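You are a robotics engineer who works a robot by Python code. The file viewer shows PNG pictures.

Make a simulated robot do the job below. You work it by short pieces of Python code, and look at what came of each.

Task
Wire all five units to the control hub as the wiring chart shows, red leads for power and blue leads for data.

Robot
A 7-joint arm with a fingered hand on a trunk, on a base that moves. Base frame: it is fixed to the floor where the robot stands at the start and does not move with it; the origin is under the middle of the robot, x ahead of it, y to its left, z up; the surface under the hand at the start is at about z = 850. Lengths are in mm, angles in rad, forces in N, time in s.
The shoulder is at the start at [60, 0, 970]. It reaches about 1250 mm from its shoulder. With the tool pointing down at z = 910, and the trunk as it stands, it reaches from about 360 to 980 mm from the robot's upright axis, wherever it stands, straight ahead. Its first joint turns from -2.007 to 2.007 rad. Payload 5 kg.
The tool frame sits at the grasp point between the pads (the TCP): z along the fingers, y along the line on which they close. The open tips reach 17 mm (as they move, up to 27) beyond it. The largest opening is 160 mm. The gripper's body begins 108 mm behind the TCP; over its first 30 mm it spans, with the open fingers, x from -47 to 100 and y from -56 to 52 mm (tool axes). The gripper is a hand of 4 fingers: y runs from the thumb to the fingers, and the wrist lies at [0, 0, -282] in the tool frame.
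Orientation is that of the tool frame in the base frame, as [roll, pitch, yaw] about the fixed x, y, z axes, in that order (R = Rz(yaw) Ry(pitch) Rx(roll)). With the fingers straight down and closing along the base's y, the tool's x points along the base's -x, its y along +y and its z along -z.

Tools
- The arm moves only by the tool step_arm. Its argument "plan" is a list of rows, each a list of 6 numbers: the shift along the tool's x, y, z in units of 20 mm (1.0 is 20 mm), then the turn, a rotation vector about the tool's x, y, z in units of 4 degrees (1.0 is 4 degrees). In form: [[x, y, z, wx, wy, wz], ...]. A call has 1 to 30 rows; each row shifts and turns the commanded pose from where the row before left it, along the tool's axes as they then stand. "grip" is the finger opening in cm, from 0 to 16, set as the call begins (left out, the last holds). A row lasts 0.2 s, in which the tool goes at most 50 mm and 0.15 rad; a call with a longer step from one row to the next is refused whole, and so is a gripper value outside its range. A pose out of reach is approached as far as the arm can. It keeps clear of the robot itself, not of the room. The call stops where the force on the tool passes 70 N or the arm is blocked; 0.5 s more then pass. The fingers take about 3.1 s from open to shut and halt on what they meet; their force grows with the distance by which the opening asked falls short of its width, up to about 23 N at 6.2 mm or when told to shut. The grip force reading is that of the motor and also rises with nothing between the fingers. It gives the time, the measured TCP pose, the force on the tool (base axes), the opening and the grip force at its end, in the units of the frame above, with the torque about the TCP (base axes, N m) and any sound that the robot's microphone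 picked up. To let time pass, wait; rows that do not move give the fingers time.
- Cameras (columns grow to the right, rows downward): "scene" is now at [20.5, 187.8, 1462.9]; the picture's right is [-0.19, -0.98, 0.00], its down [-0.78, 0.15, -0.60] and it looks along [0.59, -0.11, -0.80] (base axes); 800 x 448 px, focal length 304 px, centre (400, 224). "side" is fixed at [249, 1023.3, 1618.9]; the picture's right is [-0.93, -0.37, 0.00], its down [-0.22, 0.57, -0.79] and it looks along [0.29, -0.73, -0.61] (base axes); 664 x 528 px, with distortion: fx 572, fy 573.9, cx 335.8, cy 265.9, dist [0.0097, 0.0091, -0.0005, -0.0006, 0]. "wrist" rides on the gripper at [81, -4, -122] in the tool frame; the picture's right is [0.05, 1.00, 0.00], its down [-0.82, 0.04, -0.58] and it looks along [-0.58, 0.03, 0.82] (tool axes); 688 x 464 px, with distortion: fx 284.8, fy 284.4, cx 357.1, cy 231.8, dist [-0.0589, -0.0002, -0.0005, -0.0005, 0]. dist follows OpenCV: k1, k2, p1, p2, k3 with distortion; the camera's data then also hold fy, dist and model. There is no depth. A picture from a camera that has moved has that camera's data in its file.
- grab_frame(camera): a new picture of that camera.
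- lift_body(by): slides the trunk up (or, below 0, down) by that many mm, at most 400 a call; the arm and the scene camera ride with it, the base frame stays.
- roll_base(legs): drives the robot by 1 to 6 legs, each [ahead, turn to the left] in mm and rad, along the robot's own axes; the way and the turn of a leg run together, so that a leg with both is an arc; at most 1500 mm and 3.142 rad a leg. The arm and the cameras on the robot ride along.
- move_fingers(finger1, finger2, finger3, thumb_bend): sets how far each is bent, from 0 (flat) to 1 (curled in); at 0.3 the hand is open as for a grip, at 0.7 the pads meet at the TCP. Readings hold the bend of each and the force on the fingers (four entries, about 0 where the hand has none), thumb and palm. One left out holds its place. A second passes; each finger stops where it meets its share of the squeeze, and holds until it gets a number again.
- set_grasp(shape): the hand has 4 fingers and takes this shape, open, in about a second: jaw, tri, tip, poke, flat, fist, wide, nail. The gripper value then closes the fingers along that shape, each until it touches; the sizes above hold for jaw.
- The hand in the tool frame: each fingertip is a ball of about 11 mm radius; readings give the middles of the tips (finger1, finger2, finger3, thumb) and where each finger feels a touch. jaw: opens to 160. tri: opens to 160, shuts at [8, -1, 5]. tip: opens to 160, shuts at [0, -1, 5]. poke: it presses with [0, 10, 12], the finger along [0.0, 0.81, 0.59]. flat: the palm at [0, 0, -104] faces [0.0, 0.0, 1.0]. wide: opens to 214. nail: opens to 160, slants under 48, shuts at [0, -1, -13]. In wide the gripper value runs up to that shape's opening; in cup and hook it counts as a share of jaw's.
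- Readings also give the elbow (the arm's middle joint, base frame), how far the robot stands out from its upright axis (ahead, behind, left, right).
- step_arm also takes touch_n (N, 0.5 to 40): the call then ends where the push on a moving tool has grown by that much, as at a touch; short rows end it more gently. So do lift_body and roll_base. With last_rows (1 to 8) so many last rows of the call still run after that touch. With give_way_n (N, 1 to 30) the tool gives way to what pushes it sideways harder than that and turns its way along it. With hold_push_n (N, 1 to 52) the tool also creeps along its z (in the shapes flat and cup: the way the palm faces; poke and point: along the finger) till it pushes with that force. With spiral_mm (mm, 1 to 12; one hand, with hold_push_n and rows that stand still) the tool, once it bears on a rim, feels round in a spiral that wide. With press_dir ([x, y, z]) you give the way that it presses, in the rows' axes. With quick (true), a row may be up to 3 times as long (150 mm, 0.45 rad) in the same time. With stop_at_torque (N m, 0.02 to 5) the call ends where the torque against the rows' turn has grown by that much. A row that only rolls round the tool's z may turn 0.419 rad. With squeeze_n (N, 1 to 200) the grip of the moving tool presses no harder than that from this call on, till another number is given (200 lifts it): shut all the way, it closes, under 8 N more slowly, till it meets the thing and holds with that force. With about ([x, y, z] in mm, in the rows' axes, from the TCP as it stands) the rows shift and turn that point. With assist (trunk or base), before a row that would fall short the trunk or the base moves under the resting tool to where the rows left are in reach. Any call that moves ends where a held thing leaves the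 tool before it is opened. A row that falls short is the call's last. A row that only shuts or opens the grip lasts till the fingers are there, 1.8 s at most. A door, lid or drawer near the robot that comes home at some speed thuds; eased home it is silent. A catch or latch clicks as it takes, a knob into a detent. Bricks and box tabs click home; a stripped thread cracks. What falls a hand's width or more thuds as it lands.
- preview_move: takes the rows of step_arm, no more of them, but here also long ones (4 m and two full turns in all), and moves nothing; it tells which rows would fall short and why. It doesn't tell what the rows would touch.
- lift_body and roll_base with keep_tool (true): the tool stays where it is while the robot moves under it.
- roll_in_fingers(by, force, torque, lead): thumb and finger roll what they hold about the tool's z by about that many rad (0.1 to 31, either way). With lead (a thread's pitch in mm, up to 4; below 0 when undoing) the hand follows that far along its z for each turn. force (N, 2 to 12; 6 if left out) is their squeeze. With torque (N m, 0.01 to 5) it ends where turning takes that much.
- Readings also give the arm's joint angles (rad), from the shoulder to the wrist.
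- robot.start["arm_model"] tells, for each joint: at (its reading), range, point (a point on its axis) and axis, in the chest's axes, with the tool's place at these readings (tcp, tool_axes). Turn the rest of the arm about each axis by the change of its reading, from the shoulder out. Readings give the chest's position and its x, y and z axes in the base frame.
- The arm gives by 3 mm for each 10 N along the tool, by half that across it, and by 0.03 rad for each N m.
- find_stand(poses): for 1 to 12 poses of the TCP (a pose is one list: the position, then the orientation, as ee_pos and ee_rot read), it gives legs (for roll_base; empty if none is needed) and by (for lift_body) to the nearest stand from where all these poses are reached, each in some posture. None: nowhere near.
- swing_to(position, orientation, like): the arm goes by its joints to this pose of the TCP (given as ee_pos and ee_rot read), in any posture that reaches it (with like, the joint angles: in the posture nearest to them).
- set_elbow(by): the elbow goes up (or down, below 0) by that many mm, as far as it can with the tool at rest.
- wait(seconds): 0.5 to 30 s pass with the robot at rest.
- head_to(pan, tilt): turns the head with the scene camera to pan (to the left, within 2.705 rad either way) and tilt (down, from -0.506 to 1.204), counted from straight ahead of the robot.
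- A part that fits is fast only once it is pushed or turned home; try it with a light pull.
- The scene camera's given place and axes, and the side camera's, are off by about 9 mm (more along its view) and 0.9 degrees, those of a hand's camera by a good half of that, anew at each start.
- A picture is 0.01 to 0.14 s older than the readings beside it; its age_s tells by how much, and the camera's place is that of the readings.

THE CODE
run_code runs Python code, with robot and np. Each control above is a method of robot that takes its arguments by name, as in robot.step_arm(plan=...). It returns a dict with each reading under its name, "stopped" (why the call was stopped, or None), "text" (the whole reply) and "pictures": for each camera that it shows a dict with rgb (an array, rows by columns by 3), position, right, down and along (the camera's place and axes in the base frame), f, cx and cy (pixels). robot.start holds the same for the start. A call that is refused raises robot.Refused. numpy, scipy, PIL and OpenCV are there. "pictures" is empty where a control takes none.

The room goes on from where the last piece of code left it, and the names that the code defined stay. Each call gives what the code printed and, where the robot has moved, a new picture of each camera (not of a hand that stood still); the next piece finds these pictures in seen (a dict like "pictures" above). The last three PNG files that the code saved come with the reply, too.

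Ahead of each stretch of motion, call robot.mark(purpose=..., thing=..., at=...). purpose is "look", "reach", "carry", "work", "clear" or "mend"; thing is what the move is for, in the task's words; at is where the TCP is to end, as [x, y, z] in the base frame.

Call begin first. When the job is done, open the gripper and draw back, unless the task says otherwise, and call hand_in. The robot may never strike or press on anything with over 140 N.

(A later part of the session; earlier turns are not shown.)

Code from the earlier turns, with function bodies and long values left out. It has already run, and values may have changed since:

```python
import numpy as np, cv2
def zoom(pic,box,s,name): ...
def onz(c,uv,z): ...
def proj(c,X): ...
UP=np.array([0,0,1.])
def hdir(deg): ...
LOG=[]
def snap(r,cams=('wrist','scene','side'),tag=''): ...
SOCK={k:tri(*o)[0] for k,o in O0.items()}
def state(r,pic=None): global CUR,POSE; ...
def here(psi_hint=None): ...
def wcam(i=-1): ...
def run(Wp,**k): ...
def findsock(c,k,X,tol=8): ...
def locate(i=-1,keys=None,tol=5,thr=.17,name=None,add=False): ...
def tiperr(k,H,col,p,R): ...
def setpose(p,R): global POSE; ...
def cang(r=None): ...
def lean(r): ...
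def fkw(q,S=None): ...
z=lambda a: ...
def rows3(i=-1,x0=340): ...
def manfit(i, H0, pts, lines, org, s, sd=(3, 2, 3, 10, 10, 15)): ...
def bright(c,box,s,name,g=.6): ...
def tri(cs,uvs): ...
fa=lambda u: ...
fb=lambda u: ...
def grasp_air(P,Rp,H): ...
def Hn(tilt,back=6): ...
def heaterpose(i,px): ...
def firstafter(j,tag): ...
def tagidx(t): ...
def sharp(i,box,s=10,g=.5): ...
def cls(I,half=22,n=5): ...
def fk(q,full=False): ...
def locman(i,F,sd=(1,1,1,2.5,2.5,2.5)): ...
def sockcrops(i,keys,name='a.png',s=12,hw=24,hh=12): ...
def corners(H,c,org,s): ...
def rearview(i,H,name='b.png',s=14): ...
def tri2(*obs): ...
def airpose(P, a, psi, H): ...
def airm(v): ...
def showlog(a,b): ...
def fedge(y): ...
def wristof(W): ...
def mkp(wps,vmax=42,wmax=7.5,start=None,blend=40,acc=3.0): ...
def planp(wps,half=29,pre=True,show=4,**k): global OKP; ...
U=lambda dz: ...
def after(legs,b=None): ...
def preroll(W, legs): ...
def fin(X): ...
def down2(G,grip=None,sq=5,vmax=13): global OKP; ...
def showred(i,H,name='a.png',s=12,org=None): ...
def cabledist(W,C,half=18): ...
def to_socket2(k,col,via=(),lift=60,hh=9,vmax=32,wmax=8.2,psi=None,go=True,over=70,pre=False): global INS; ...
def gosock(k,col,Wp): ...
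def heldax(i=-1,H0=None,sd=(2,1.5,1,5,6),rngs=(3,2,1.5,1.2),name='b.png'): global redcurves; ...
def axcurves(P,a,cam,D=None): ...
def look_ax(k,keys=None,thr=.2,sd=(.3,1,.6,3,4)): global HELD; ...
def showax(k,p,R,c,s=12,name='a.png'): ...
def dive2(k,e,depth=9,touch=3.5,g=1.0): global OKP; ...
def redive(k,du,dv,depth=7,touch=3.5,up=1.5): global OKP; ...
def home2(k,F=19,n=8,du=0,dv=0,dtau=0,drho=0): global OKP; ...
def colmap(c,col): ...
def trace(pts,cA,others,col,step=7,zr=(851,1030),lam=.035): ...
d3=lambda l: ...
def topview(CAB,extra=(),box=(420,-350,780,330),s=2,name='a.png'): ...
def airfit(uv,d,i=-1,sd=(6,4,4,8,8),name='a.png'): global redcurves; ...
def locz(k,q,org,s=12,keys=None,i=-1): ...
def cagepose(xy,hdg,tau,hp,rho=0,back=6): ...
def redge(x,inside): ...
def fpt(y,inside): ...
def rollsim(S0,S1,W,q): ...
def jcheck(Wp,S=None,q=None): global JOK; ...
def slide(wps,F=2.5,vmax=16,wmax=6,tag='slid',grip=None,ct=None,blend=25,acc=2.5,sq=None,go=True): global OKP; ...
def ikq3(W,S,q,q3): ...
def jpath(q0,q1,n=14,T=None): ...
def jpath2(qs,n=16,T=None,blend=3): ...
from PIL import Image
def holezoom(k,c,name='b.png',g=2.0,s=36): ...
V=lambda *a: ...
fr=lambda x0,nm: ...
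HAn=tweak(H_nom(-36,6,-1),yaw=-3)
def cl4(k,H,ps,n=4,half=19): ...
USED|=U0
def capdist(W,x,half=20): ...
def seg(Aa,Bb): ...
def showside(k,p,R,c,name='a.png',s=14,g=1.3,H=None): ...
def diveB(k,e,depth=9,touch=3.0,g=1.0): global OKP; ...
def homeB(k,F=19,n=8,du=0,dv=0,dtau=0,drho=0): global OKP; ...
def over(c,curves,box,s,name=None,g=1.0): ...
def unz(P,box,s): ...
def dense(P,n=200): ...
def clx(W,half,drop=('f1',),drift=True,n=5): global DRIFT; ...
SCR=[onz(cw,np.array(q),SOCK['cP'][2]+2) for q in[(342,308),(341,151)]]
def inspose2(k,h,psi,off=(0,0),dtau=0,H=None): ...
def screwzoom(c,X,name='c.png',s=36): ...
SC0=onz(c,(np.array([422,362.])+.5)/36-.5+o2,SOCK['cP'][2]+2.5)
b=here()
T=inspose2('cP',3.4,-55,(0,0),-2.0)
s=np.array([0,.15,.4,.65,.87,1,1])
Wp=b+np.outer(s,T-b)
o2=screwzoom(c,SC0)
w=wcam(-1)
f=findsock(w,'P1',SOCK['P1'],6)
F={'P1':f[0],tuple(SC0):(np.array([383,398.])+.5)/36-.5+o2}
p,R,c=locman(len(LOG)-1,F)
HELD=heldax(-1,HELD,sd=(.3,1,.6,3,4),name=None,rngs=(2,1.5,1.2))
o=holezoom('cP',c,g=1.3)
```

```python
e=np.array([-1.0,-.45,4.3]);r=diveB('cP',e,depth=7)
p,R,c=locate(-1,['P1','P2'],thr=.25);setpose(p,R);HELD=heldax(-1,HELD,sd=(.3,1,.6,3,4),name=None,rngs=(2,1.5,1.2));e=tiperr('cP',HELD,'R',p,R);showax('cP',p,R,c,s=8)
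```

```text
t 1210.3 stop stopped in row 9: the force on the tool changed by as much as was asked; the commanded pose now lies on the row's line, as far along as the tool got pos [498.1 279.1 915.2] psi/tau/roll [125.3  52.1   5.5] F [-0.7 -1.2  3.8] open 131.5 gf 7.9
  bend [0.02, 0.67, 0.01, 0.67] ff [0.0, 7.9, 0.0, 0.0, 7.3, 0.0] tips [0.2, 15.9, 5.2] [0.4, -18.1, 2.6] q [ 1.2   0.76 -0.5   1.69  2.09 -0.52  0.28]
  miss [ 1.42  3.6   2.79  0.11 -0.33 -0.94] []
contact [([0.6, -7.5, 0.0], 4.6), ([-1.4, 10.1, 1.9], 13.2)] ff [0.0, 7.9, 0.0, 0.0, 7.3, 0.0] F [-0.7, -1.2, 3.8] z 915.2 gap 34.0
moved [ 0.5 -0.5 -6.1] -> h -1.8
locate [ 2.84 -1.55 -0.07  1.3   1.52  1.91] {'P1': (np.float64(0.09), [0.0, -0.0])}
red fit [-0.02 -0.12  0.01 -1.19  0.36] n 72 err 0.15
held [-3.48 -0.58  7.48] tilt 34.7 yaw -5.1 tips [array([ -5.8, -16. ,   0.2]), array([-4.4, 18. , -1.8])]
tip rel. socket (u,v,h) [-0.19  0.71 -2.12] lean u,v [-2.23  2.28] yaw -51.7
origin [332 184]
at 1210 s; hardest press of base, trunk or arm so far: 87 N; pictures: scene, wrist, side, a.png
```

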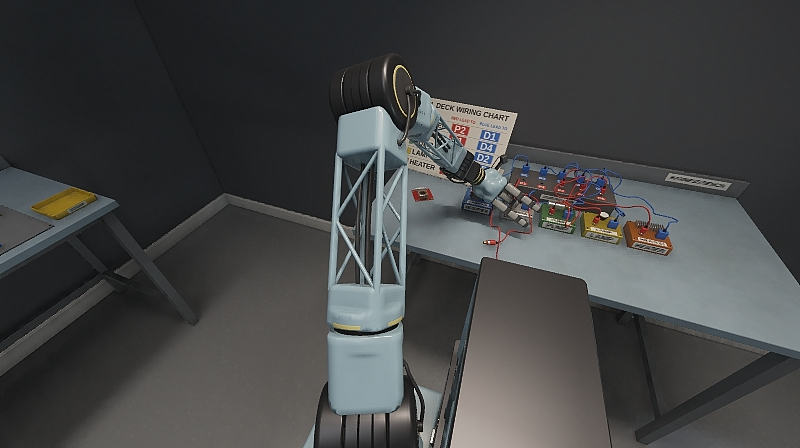

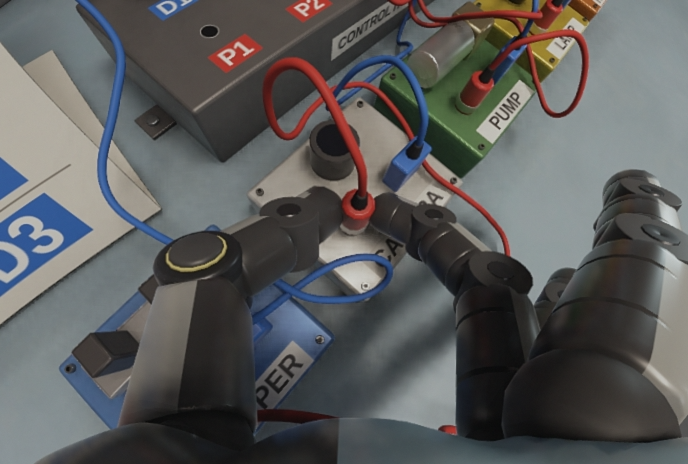

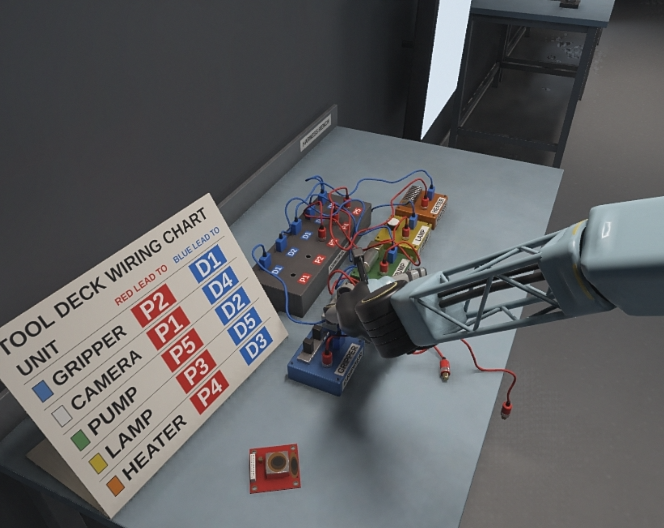

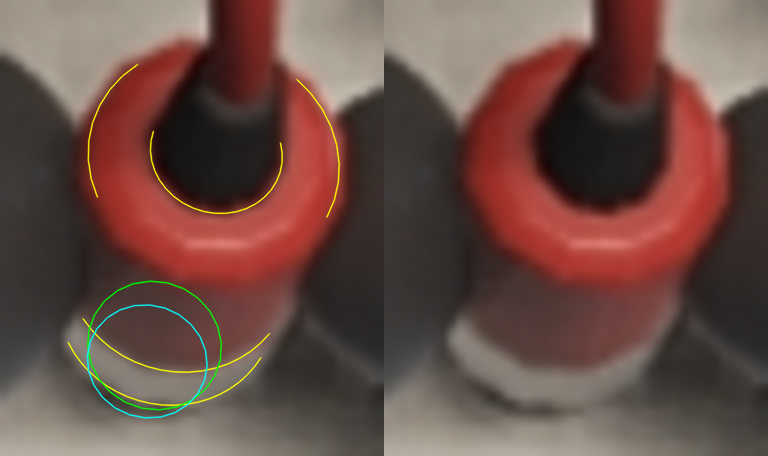

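```python
print(CUR['force'],CUR['ft_torque'],clx(here(),18,drop=('f1d','f3d')))
e=home2('cP',F=9,n=8,dtau=-2.5,drho=0);print(CUR['ft_torque'],CUR['joint angles'],clx(here(),18,drop=('f1d','f3d')))
```

```text
[-0.7, -1.2, 3.8] [0.24, 0.0, 0.01] [(7.6, 'feat g', 'thumb'), (9.8, 'unit c', 'nail'), (12.3, 'plug gD', 'thumb'), (12.7, 'unit c', 'thumb'), (14.2, 'lens', 'nail')]
None [-0.2, -1.5, 7.6] sank 3.1 []
contact [([-0.5, -7.0, -0.9], 8.4), ([-1.6, 9.7, 1.9], 14.4)] ff [0.0, 8.4, 0.1, 0.0, 7.5, 0.1] F [-0.2, -1.5, 7.6] z 912.1 gap 34.0
locate [ 2.27 -2.7  -0.32  1.78  1.17  2.02] {'P1': (np.float64(0.08), [0.0, -0.0])}
tip rel. socket (u,v,h) [ 0.31  1.27 -6.34] lean u,v [-3.45  3.49] yaw -52.0
[0.31, -0.01, -0.04] [1.239, 0.754, -0.461, 1.672, 2.126, -0.531, 0.227] [(4.5, 'feat g', 'thumb'), (5.3, 'unit c', 'nail'), (8.4, 'unit c', 'thumb'), (11.0, 'plug gD', 'thumb'), (12.2, 'unit c', 'f2')]
at 1212 s; hardest press of base, trunk or arm so far: 87 N; pictures: scene, wrist, side, a.png
```

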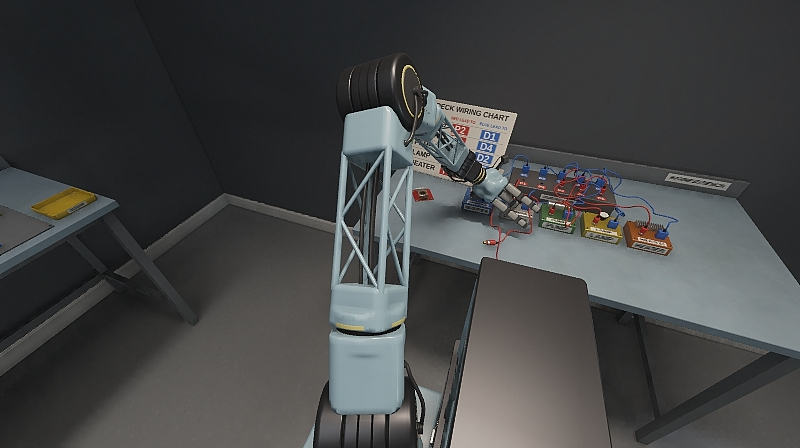

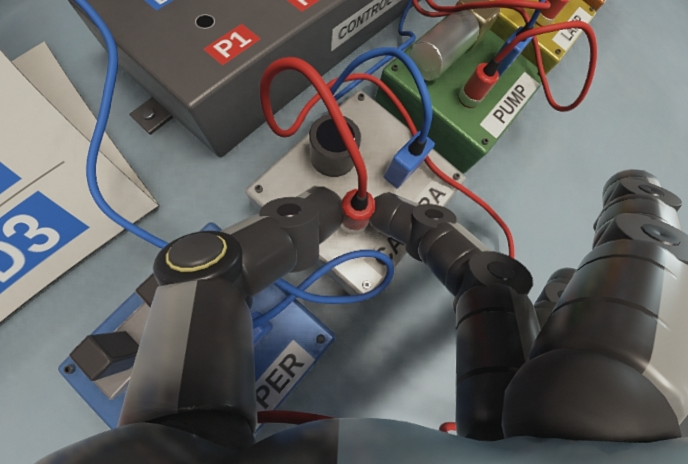

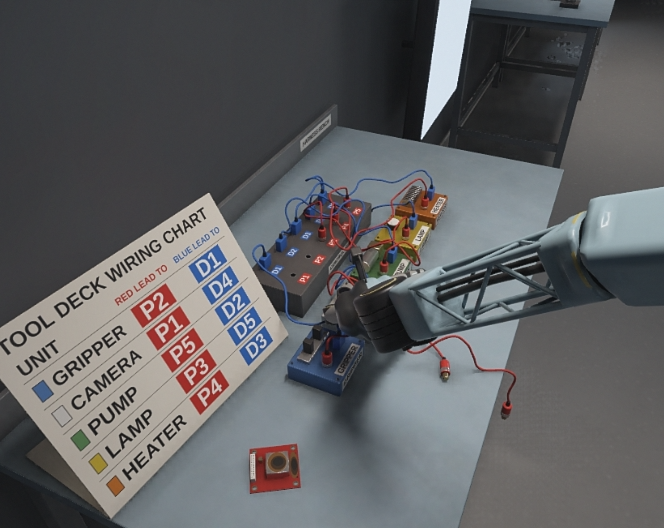

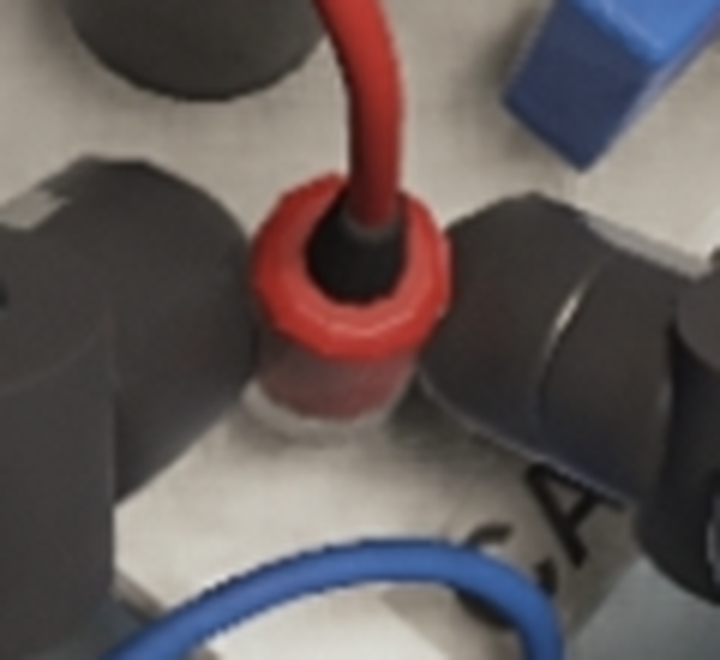

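```python
e=home2('cP',F=16,n=9,dtau=-1.5,drho=-.5,dv=-.4);print(CUR['ft_torque'],CUR['joint angles'],CUR.get('touch'),clx(here(),18,drop=('f1d','f3d')))
H1=heldax(-1,HELD,sd=(1.5,1,.6,3,6),name='b.png',rngs=(2,1.5,1.2));tiperr('cP',H1,'R',*POSE)
```

```text
None [-0.4, -1.1, 9.0] sank 7.0 []
contact [([0.8, -5.3, 0.8], 12.0), ([-0.7, 8.1, 2.3], 16.5)] ff [0.0, 7.1, 0.0, 0.1, 6.7, 0.0] F [-0.4, -1.1, 9.0] z 905.1 gap 32.0
locate [0. 0. 0. 0. 0. 0.] {}
tip rel. socket (u,v,h) [  0.93   5.91 -13.57] lean u,v [-4.28  5.69] yaw -51.9
[0.51, -0.02, -0.13] [1.276, 0.749, -0.422, 1.663, 2.161, -0.527, 0.185] [None, [0.8, 9.2, 5.6], None, [-0.3, -9.4, 4.9]] [(-2.0, 'unit c', 'nail'), (-1.4, 'feat g', 'thumb'), (1.3, 'unit c', 'thumb'), (4.6, 'unit c', 'f2'), (7.7, 'plug gD', 'thumb')]
red fit [-1.37 -0.54 -0.12 -2.36 -4.34] n 68 err 0.30
held [-2.34  0.23  6.89] tilt 39.1 yaw -2.8 tips [array([ -3.8, -14.1,  -0.1]), array([-4. , 17.9, -1.6])]
origin [334 183]
tip rel. socket (u,v,h) [  0.92   3.2  -12.4 ] lean u,v [-3.47  0.84] yaw -51.4
at 1215 s; hardest press of base, trunk or arm so far: 87 N; pictures: scene, wrist, side, a.png, b.png
```

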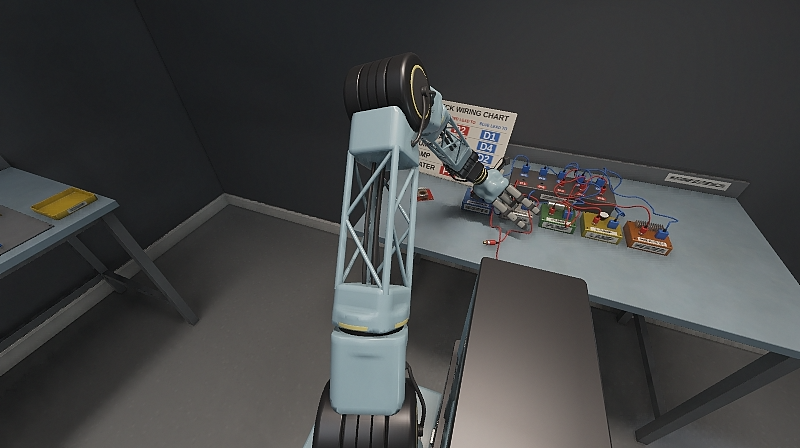

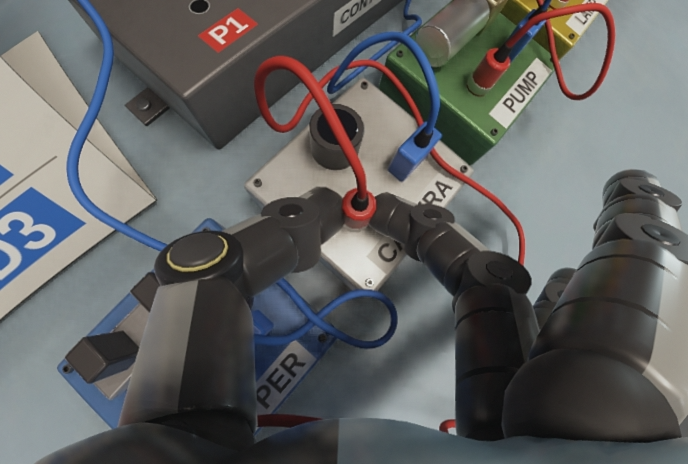

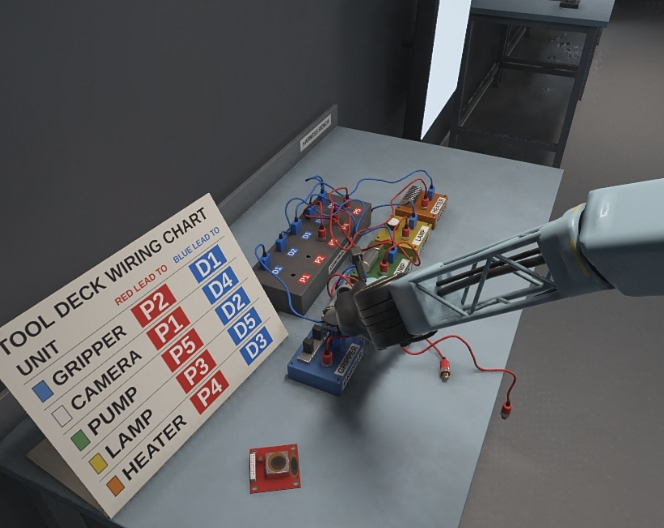

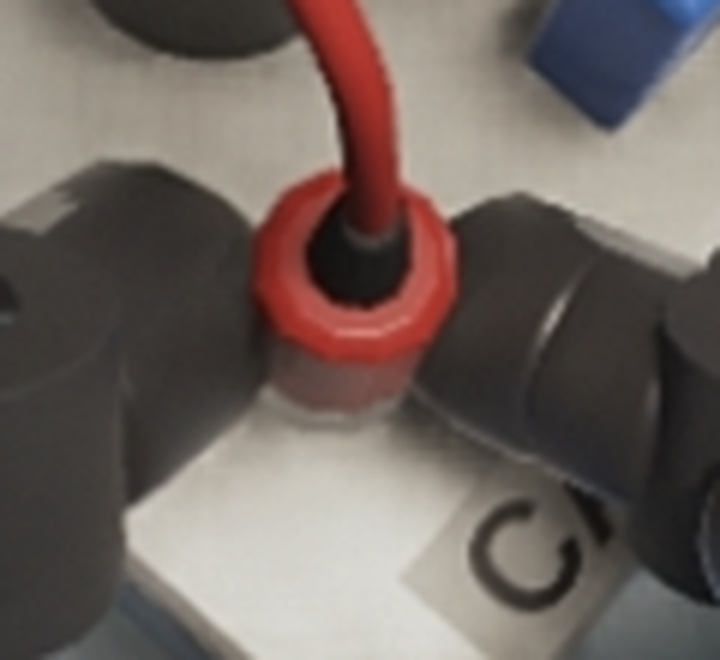

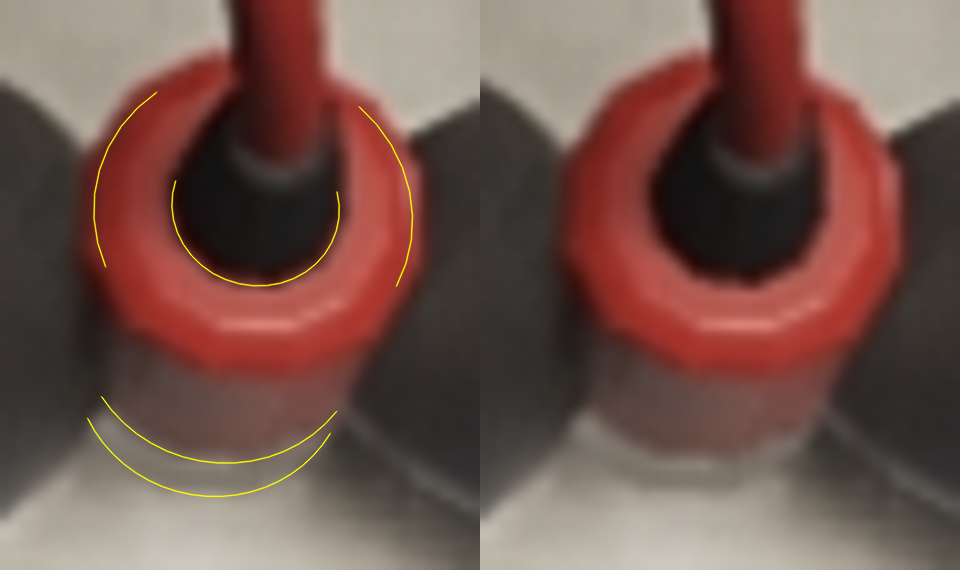

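```python
f2=robot.grab_frame(camera='scene')['pictures']['scene'];f1=robot.grab_frame(camera='side')['pictures']['side']
zoom(f2,(455,170,555,250),10,'a.png');zoom(f1,(280,290,400,400),8,'b.png');zoom(LOG[-1]['wrist'],(200,250,420,420),4,'c.png')
```

```text
at 1215 s; hardest press of base, trunk or arm so far: 87 N; pictures: a.png, b.png, c.png
```

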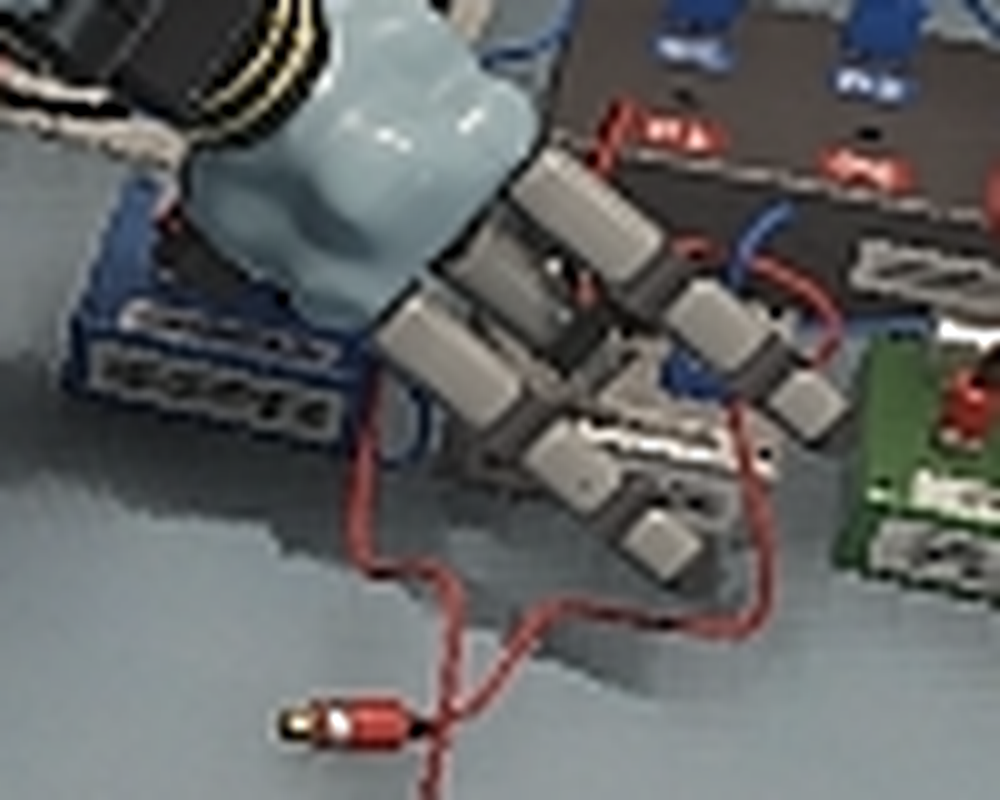

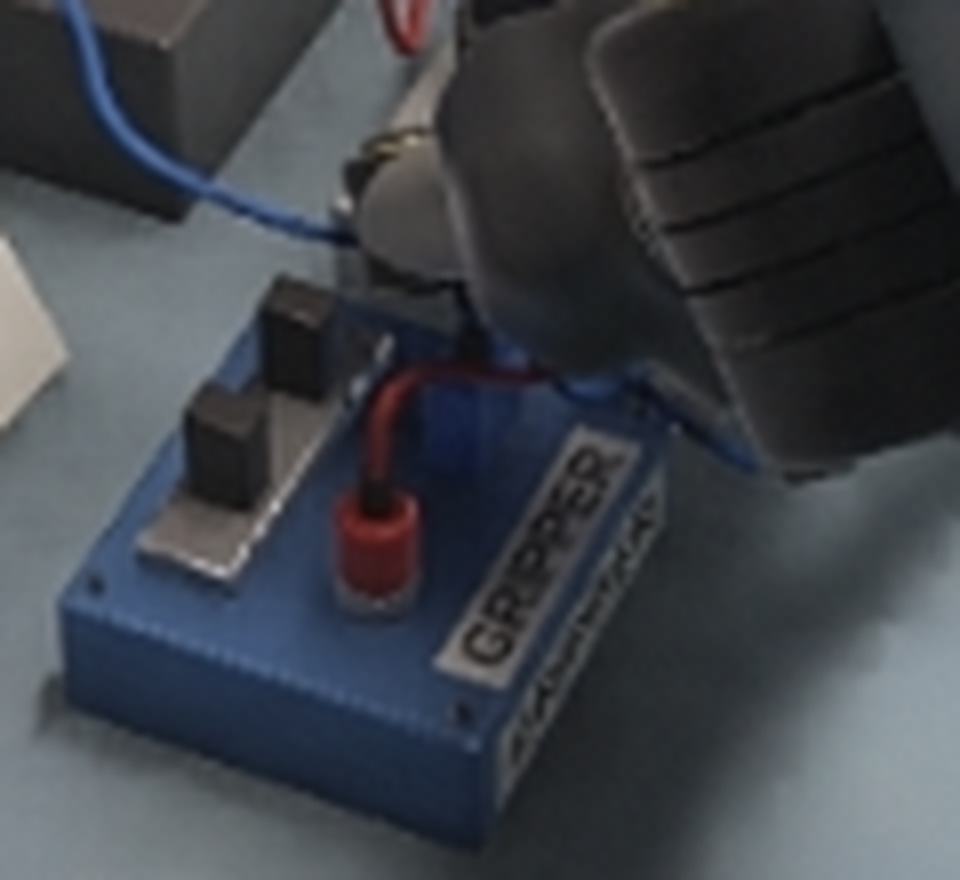

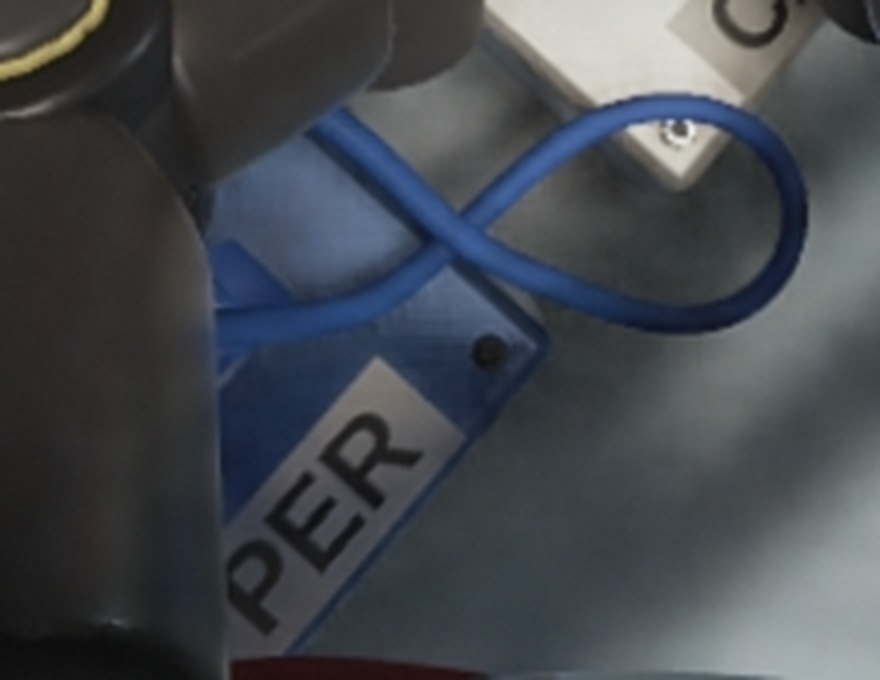

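```python
b=here();OKP=True
robot.mark(purpose='work',thing='red lead into socket CAMERA power',at=b[:3].round().tolist())
r=run(np.array([b,b+U(.8),b+U(1.6),b+U(3),b+U(4.6),b+U(5.4),b+U(5.4)]),grip=2.2,squeeze_n=200,pics=False,quiet=True);cang();print(r['ft_torque'])
snap(r,cams=('wrist',),tag='regrip cP');H1=heldax(-1,H1,sd=(4,2,2,3,6),name='b.png',rngs=(3,2,1.5,1.2));zoom(LOG[-1]['wrist'],(300,160,420,270),6,'a.png')
```

```text
contact [None, ([-7.9, -4.2, 15.4], 76.4)] ff [0.0, 0.1, 0.0, 0.1, 2.0, 0.0] F [0.0, -0.4, 4.1] z 907.5 gap 47.9
[0.17, -0.07, 0.01]
red fit [-1.01  1.03 -1.91  1.12 -0.18] n 75 err 0.15
held [-2.73 -0.8   4.76] tilt 39.2 yaw -3.9 tips [array([ -2.6, -22.4,   3. ]), array([-0.7, 25.5,  2.2])]
origin [331 186]
at 1217 s; hardest press of base, trunk or arm so far: 87 N; pictures: scene, wrist, side, b.png, a.png
```

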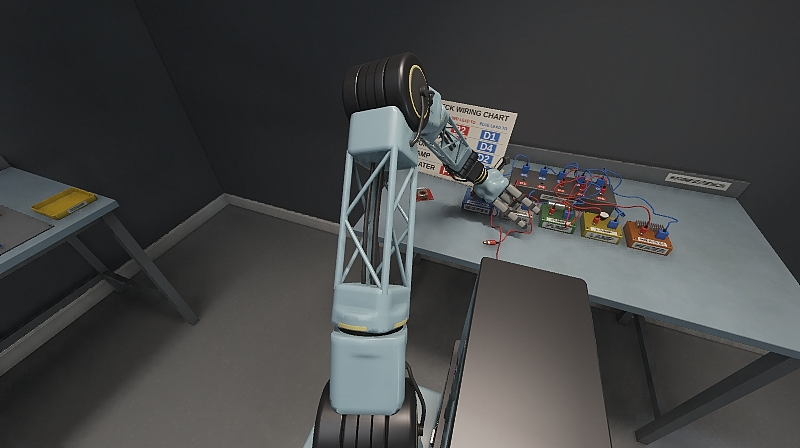

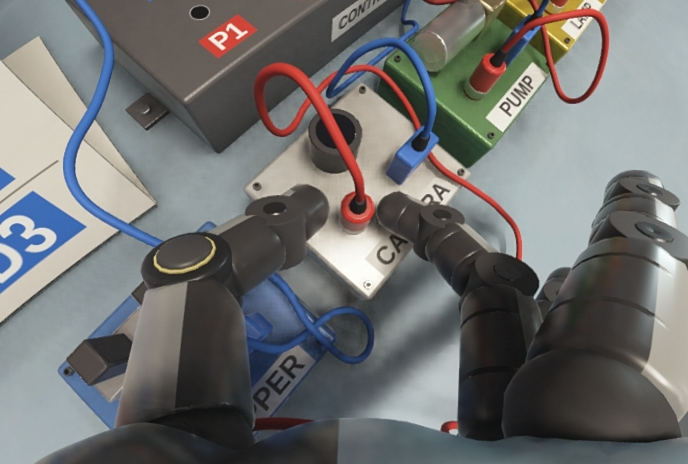

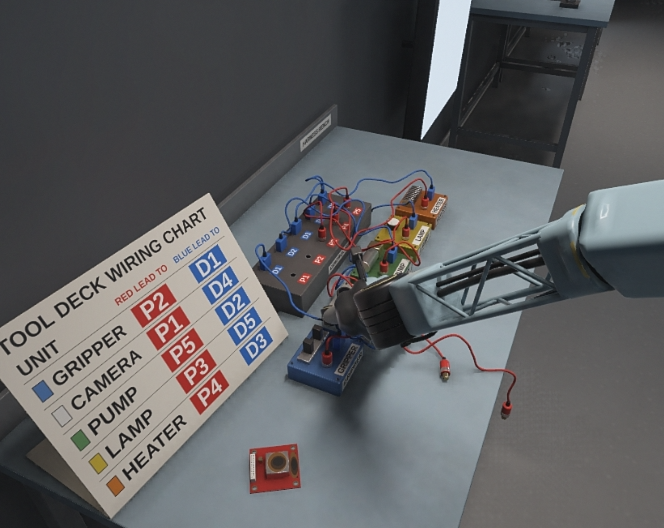

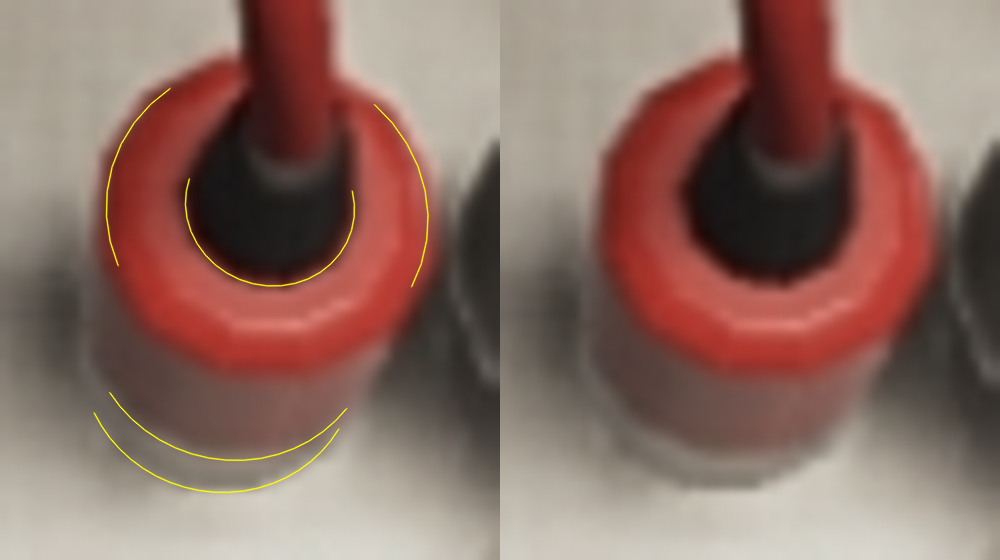

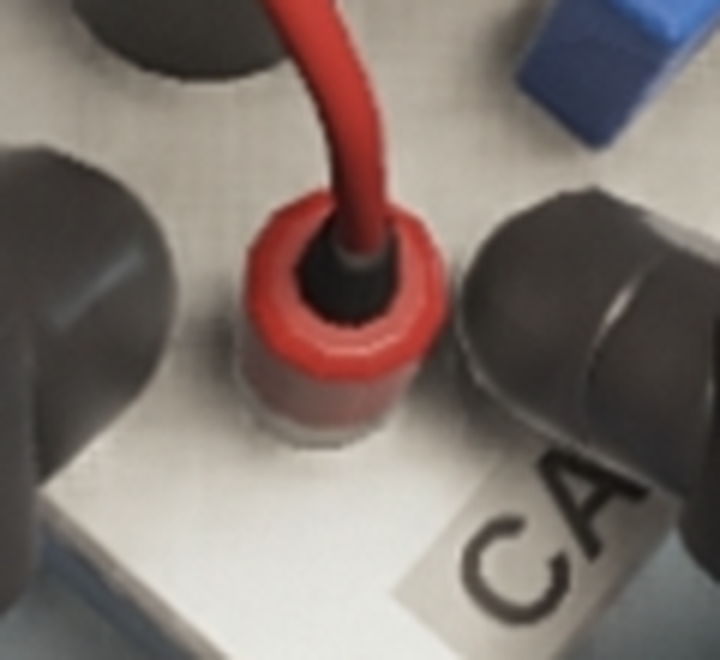

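```python
b=here();OKP=True;d=-2.4*hdir(-55)+0.6*hdir(35)
T=b+np.r_[d+4.8*UP,0,0,0];s=np.array([0,.5,.9,1,1])
r=run(b+np.outer(s,T-b),pics=False,quiet=True);print(r['force'],r['ee_pos'])
b=here();r=run(np.array([b]*7),grip=0,squeeze_n=200,pics=False,quiet=True);cang()
snap(r,cams=('wrist',),tag='firm');H1=heldax(-1,HAn,sd=(4,2,2,4,6),name='b.png',rngs=(3,2,1.5,1.2));print(r['bend'])
```

```text
[1.3, -1.4, 1.7] [497.1, 281.1, 910.1]
contact [([-0.9, -7.2, 0.1], 7.2), ([0.0, 10.7, 0.4], 2.1)] ff [0.1, 21.4, 0.1, 0.0, 20.8, 0.0] F [0.1, -2.6, 0.6] z 909.7 gap 32.3
red fit [-1.43 -0.06  0.74  0.54 -2.9 ] n 72 err 0.21
held [-3.13 -0.92  8.52] tilt 38.9 yaw -3.5 tips [array([ -5.5, -15.1,   0.2]), array([-4.2, 17.2, -1.6])]
origin [332 183]
[0.23, 0.68, 0.22, 0.67]
at 1220 s; hardest press of base, trunk or arm so far: 87 N; pictures: scene, wrist, side, b.png
```

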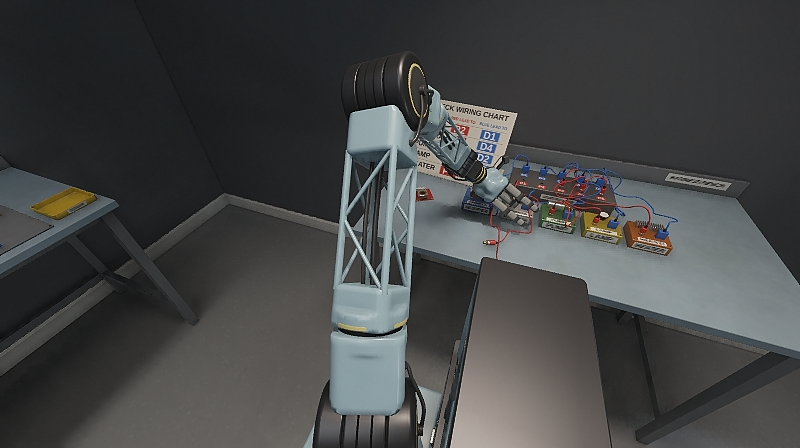

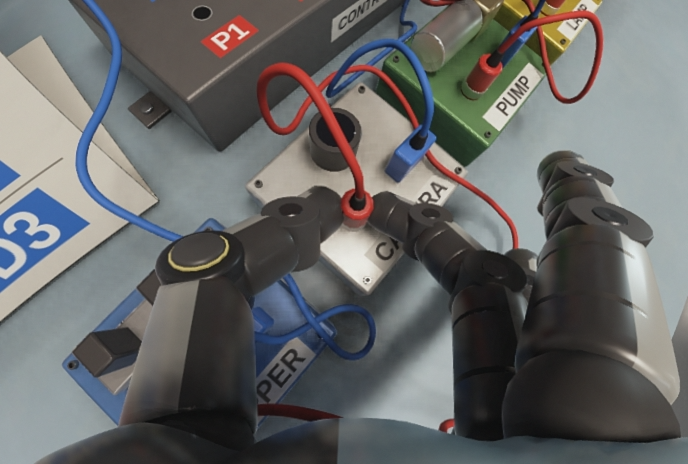

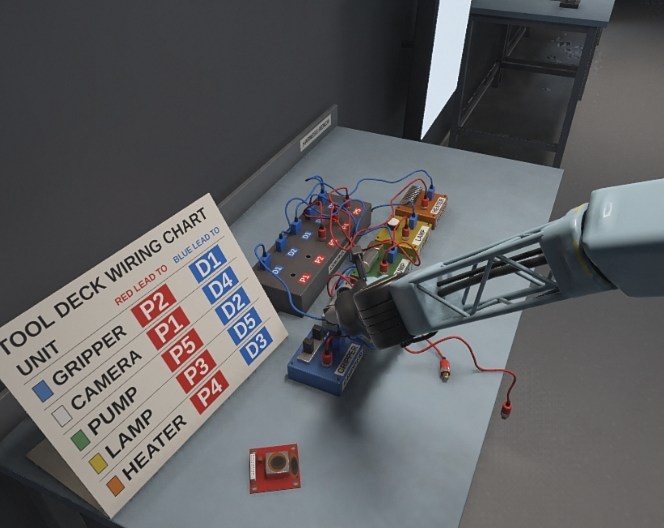

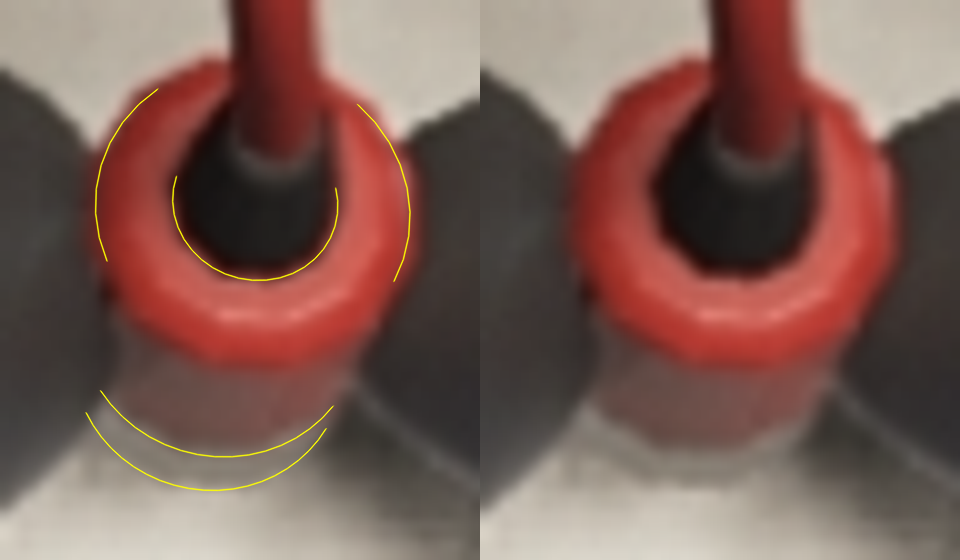

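```python
HELD=H1;r=state(robot.move_fingers(finger1=0,finger3=0))
e=home2('cP',F=21,n=8,dv=-.8);print(CUR['ft_torque'],CUR['joint angles'],CUR.get('touch'),clx(here(),17,drop=('f1d','f3d')))
H1=heldax(-1,HELD,sd=(1.5,1,.6,3,6),name='b.png',rngs=(2,1.5,1.2));tiperr('cP',H1,'R',*POSE)
```

```text
None [-0.8, -1.2, 19.1] sank 4.3 []
contact [([0.0, -7.3, -1.3], 10.1), ([-0.4, 8.9, 1.4], 9.3)] ff [0.0, 26.0, 0.0, 0.0, 23.9, 0.1] F [-0.8, -1.2, 19.1] z 905.4 gap 33.2
locate [0. 0. 0. 0. 0. 0.] {}
tip rel. socket (u,v,h) [  0.43   4.11 -12.14] lean u,v [-2.53  1.13] yaw -51.8
[0.34, -0.05, -0.09] [1.265, 0.75, -0.429, 1.669, 2.149, -0.527, 0.208] [None, [0.4, 9.1, 5.4], None, [-0.7, -7.9, 4.6]] [(0.2, 'unit c', 'nail'), (0.5, 'feat g', 'thumb'), (3.5, 'unit c', 'thumb'), (6.6, 'unit c', 'f2'), (7.1, 'plug gD', 'thumb')]
red fit [-0.47 -0.67 -0.08  0.83 -0.59] n 69 err 0.17
held [-2.82 -0.28  8.22] tilt 39.5 yaw -4.4 tips [array([ -4.7, -16.4,   0.9]), array([-3.9, 16.9, -2.3])]
origin [332 183]
tip rel. socket (u,v,h) [  0.37   3.77 -11.67] lean u,v [-1.52  1.18] yaw -51.7
at 1223 s; hardest press of base, trunk or arm so far: 87 N; pictures: scene, wrist, side, a.png, b.png
```

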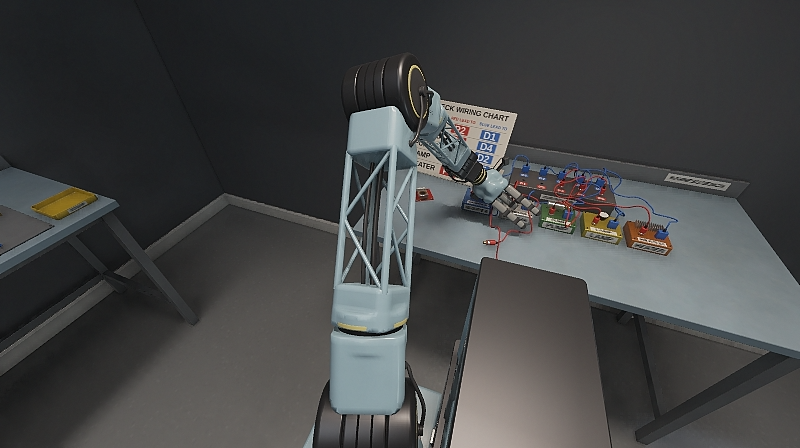

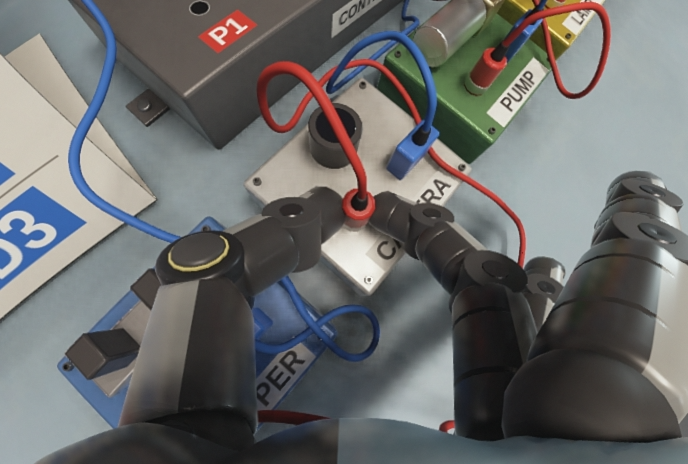

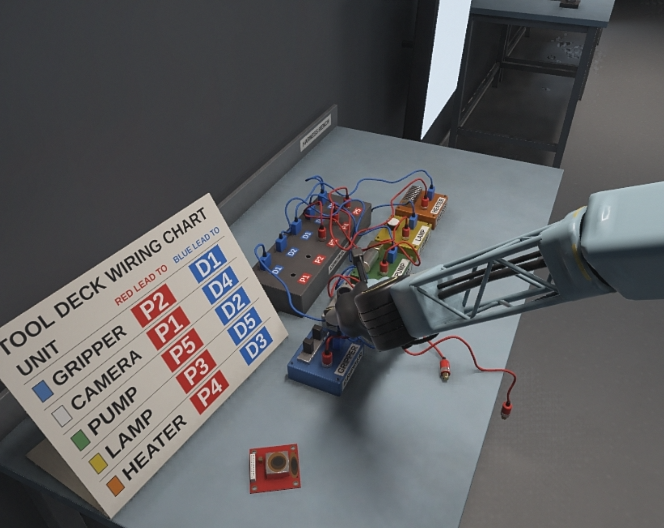

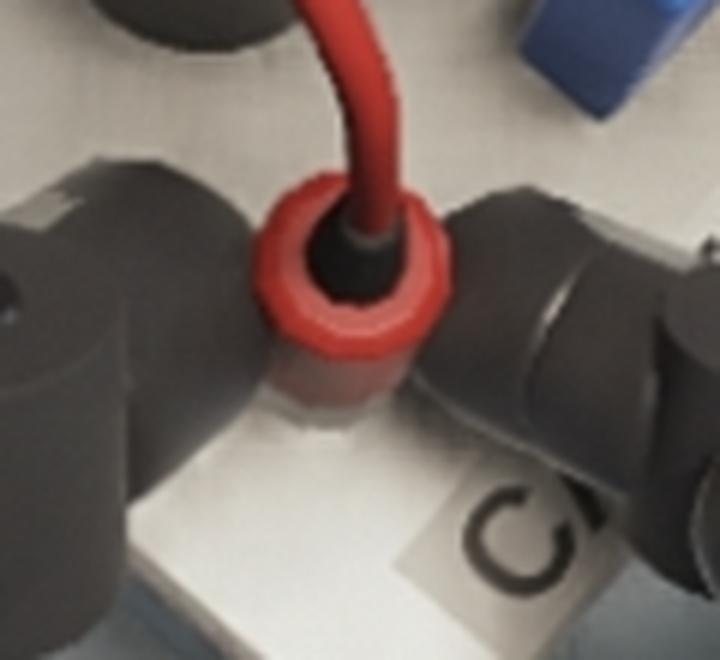

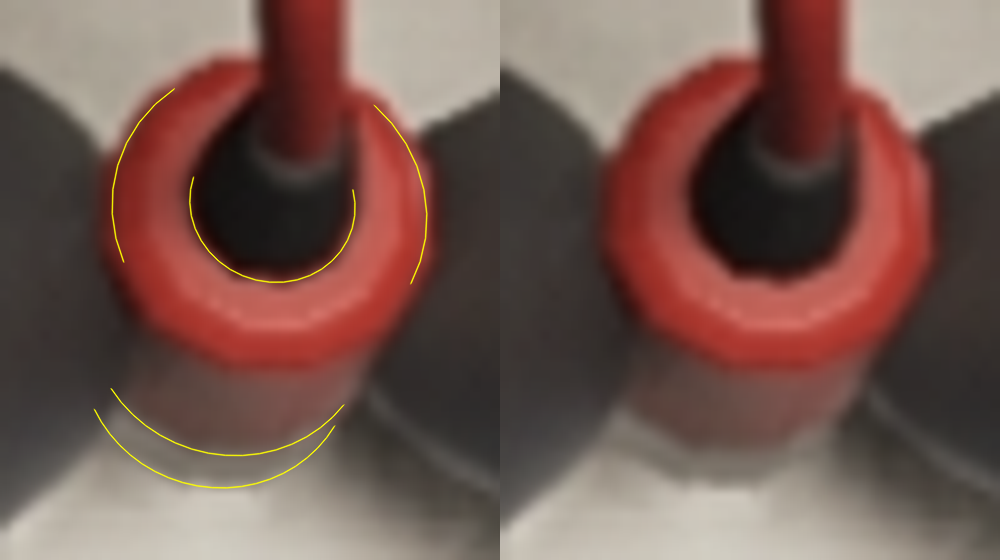

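```python
b=here();OKP=True;up=.42*(CUR['force'][2]-3);bk=-hdir(-55)
robot.mark(purpose='clear',thing='red lead',at=(b[:3]+bk*40+95*UP).round().tolist())
r=run(np.array([b,b+U(up*.6),b+U(up)]),pics=False,quiet=True);print('unloaded',r['force'],r['ee_pos'])
bd=r['bend'];r=state(robot.move_fingers(finger2=bd[1]-.035,thumb_bend=bd[3]-.03));print('open',r['fingertips'][1],r['fingertips'][3],r['finger forces'],r['force'])
USED.add('cP');b=here();f=lambda d,z_:b+np.r_[bk*d+z_*UP,0,0,0]
W=np.array([b,f(.5,3),f(2,9),f(6,19),f(13,33),f(21,50),f(29,68),f(35,84),f(39,93),f(40,95)]);jcheck(W)
r=run(W,tag='clear cP',touch_n=8);zoom(LOG[-1]['side'],(250,220,540,450),4,'a.png')
```

```text
unloaded [-0.5, -4.1, 5.5] [496.5, 281.4, 907.1]
open [0.3, 25.4, 5.7] [0.5, -18.9, 4.8] [0.0, 0.0, 0.1, 0.0, 2.7, 0.1] [1.0, -1.4, 5.9]
q1 1.24..1.27 q2 0.58..0.75 q3 -0.43..-0.38 q4max 1.69 q5 2.15..2.21 |q6|min 0.53 q7 0.08..0.20 err 0.000 chest -0.18 end [ 1.24  0.58 -0.38  1.69  2.21 -0.66  0.08] 
t 1229.9 stop None pos [ 476.7  313.4 1000.6] psi/tau/roll [125.3  48.9   5.4] F [ 0.3 -0.7 -0.6] open 139.6 gf 0.1
  bend [0.01, 0.63, 0.0, 0.64] ff [0.0, 0.1, 0.1, 0.1, 0.0, 0.0] tips [0.3, 25.4, 5.7] [0.1, -24.9, 3.8] q [ 1.25  0.59 -0.37  1.69  2.2  -0.67  0.09]
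  miss [ 2.66  0.79 -0.06 -0.03  0.2   0.38] []
at 1230 s; hardest press of base, trunk or arm so far: 87 N; pictures: scene, wrist, side, a.png
```

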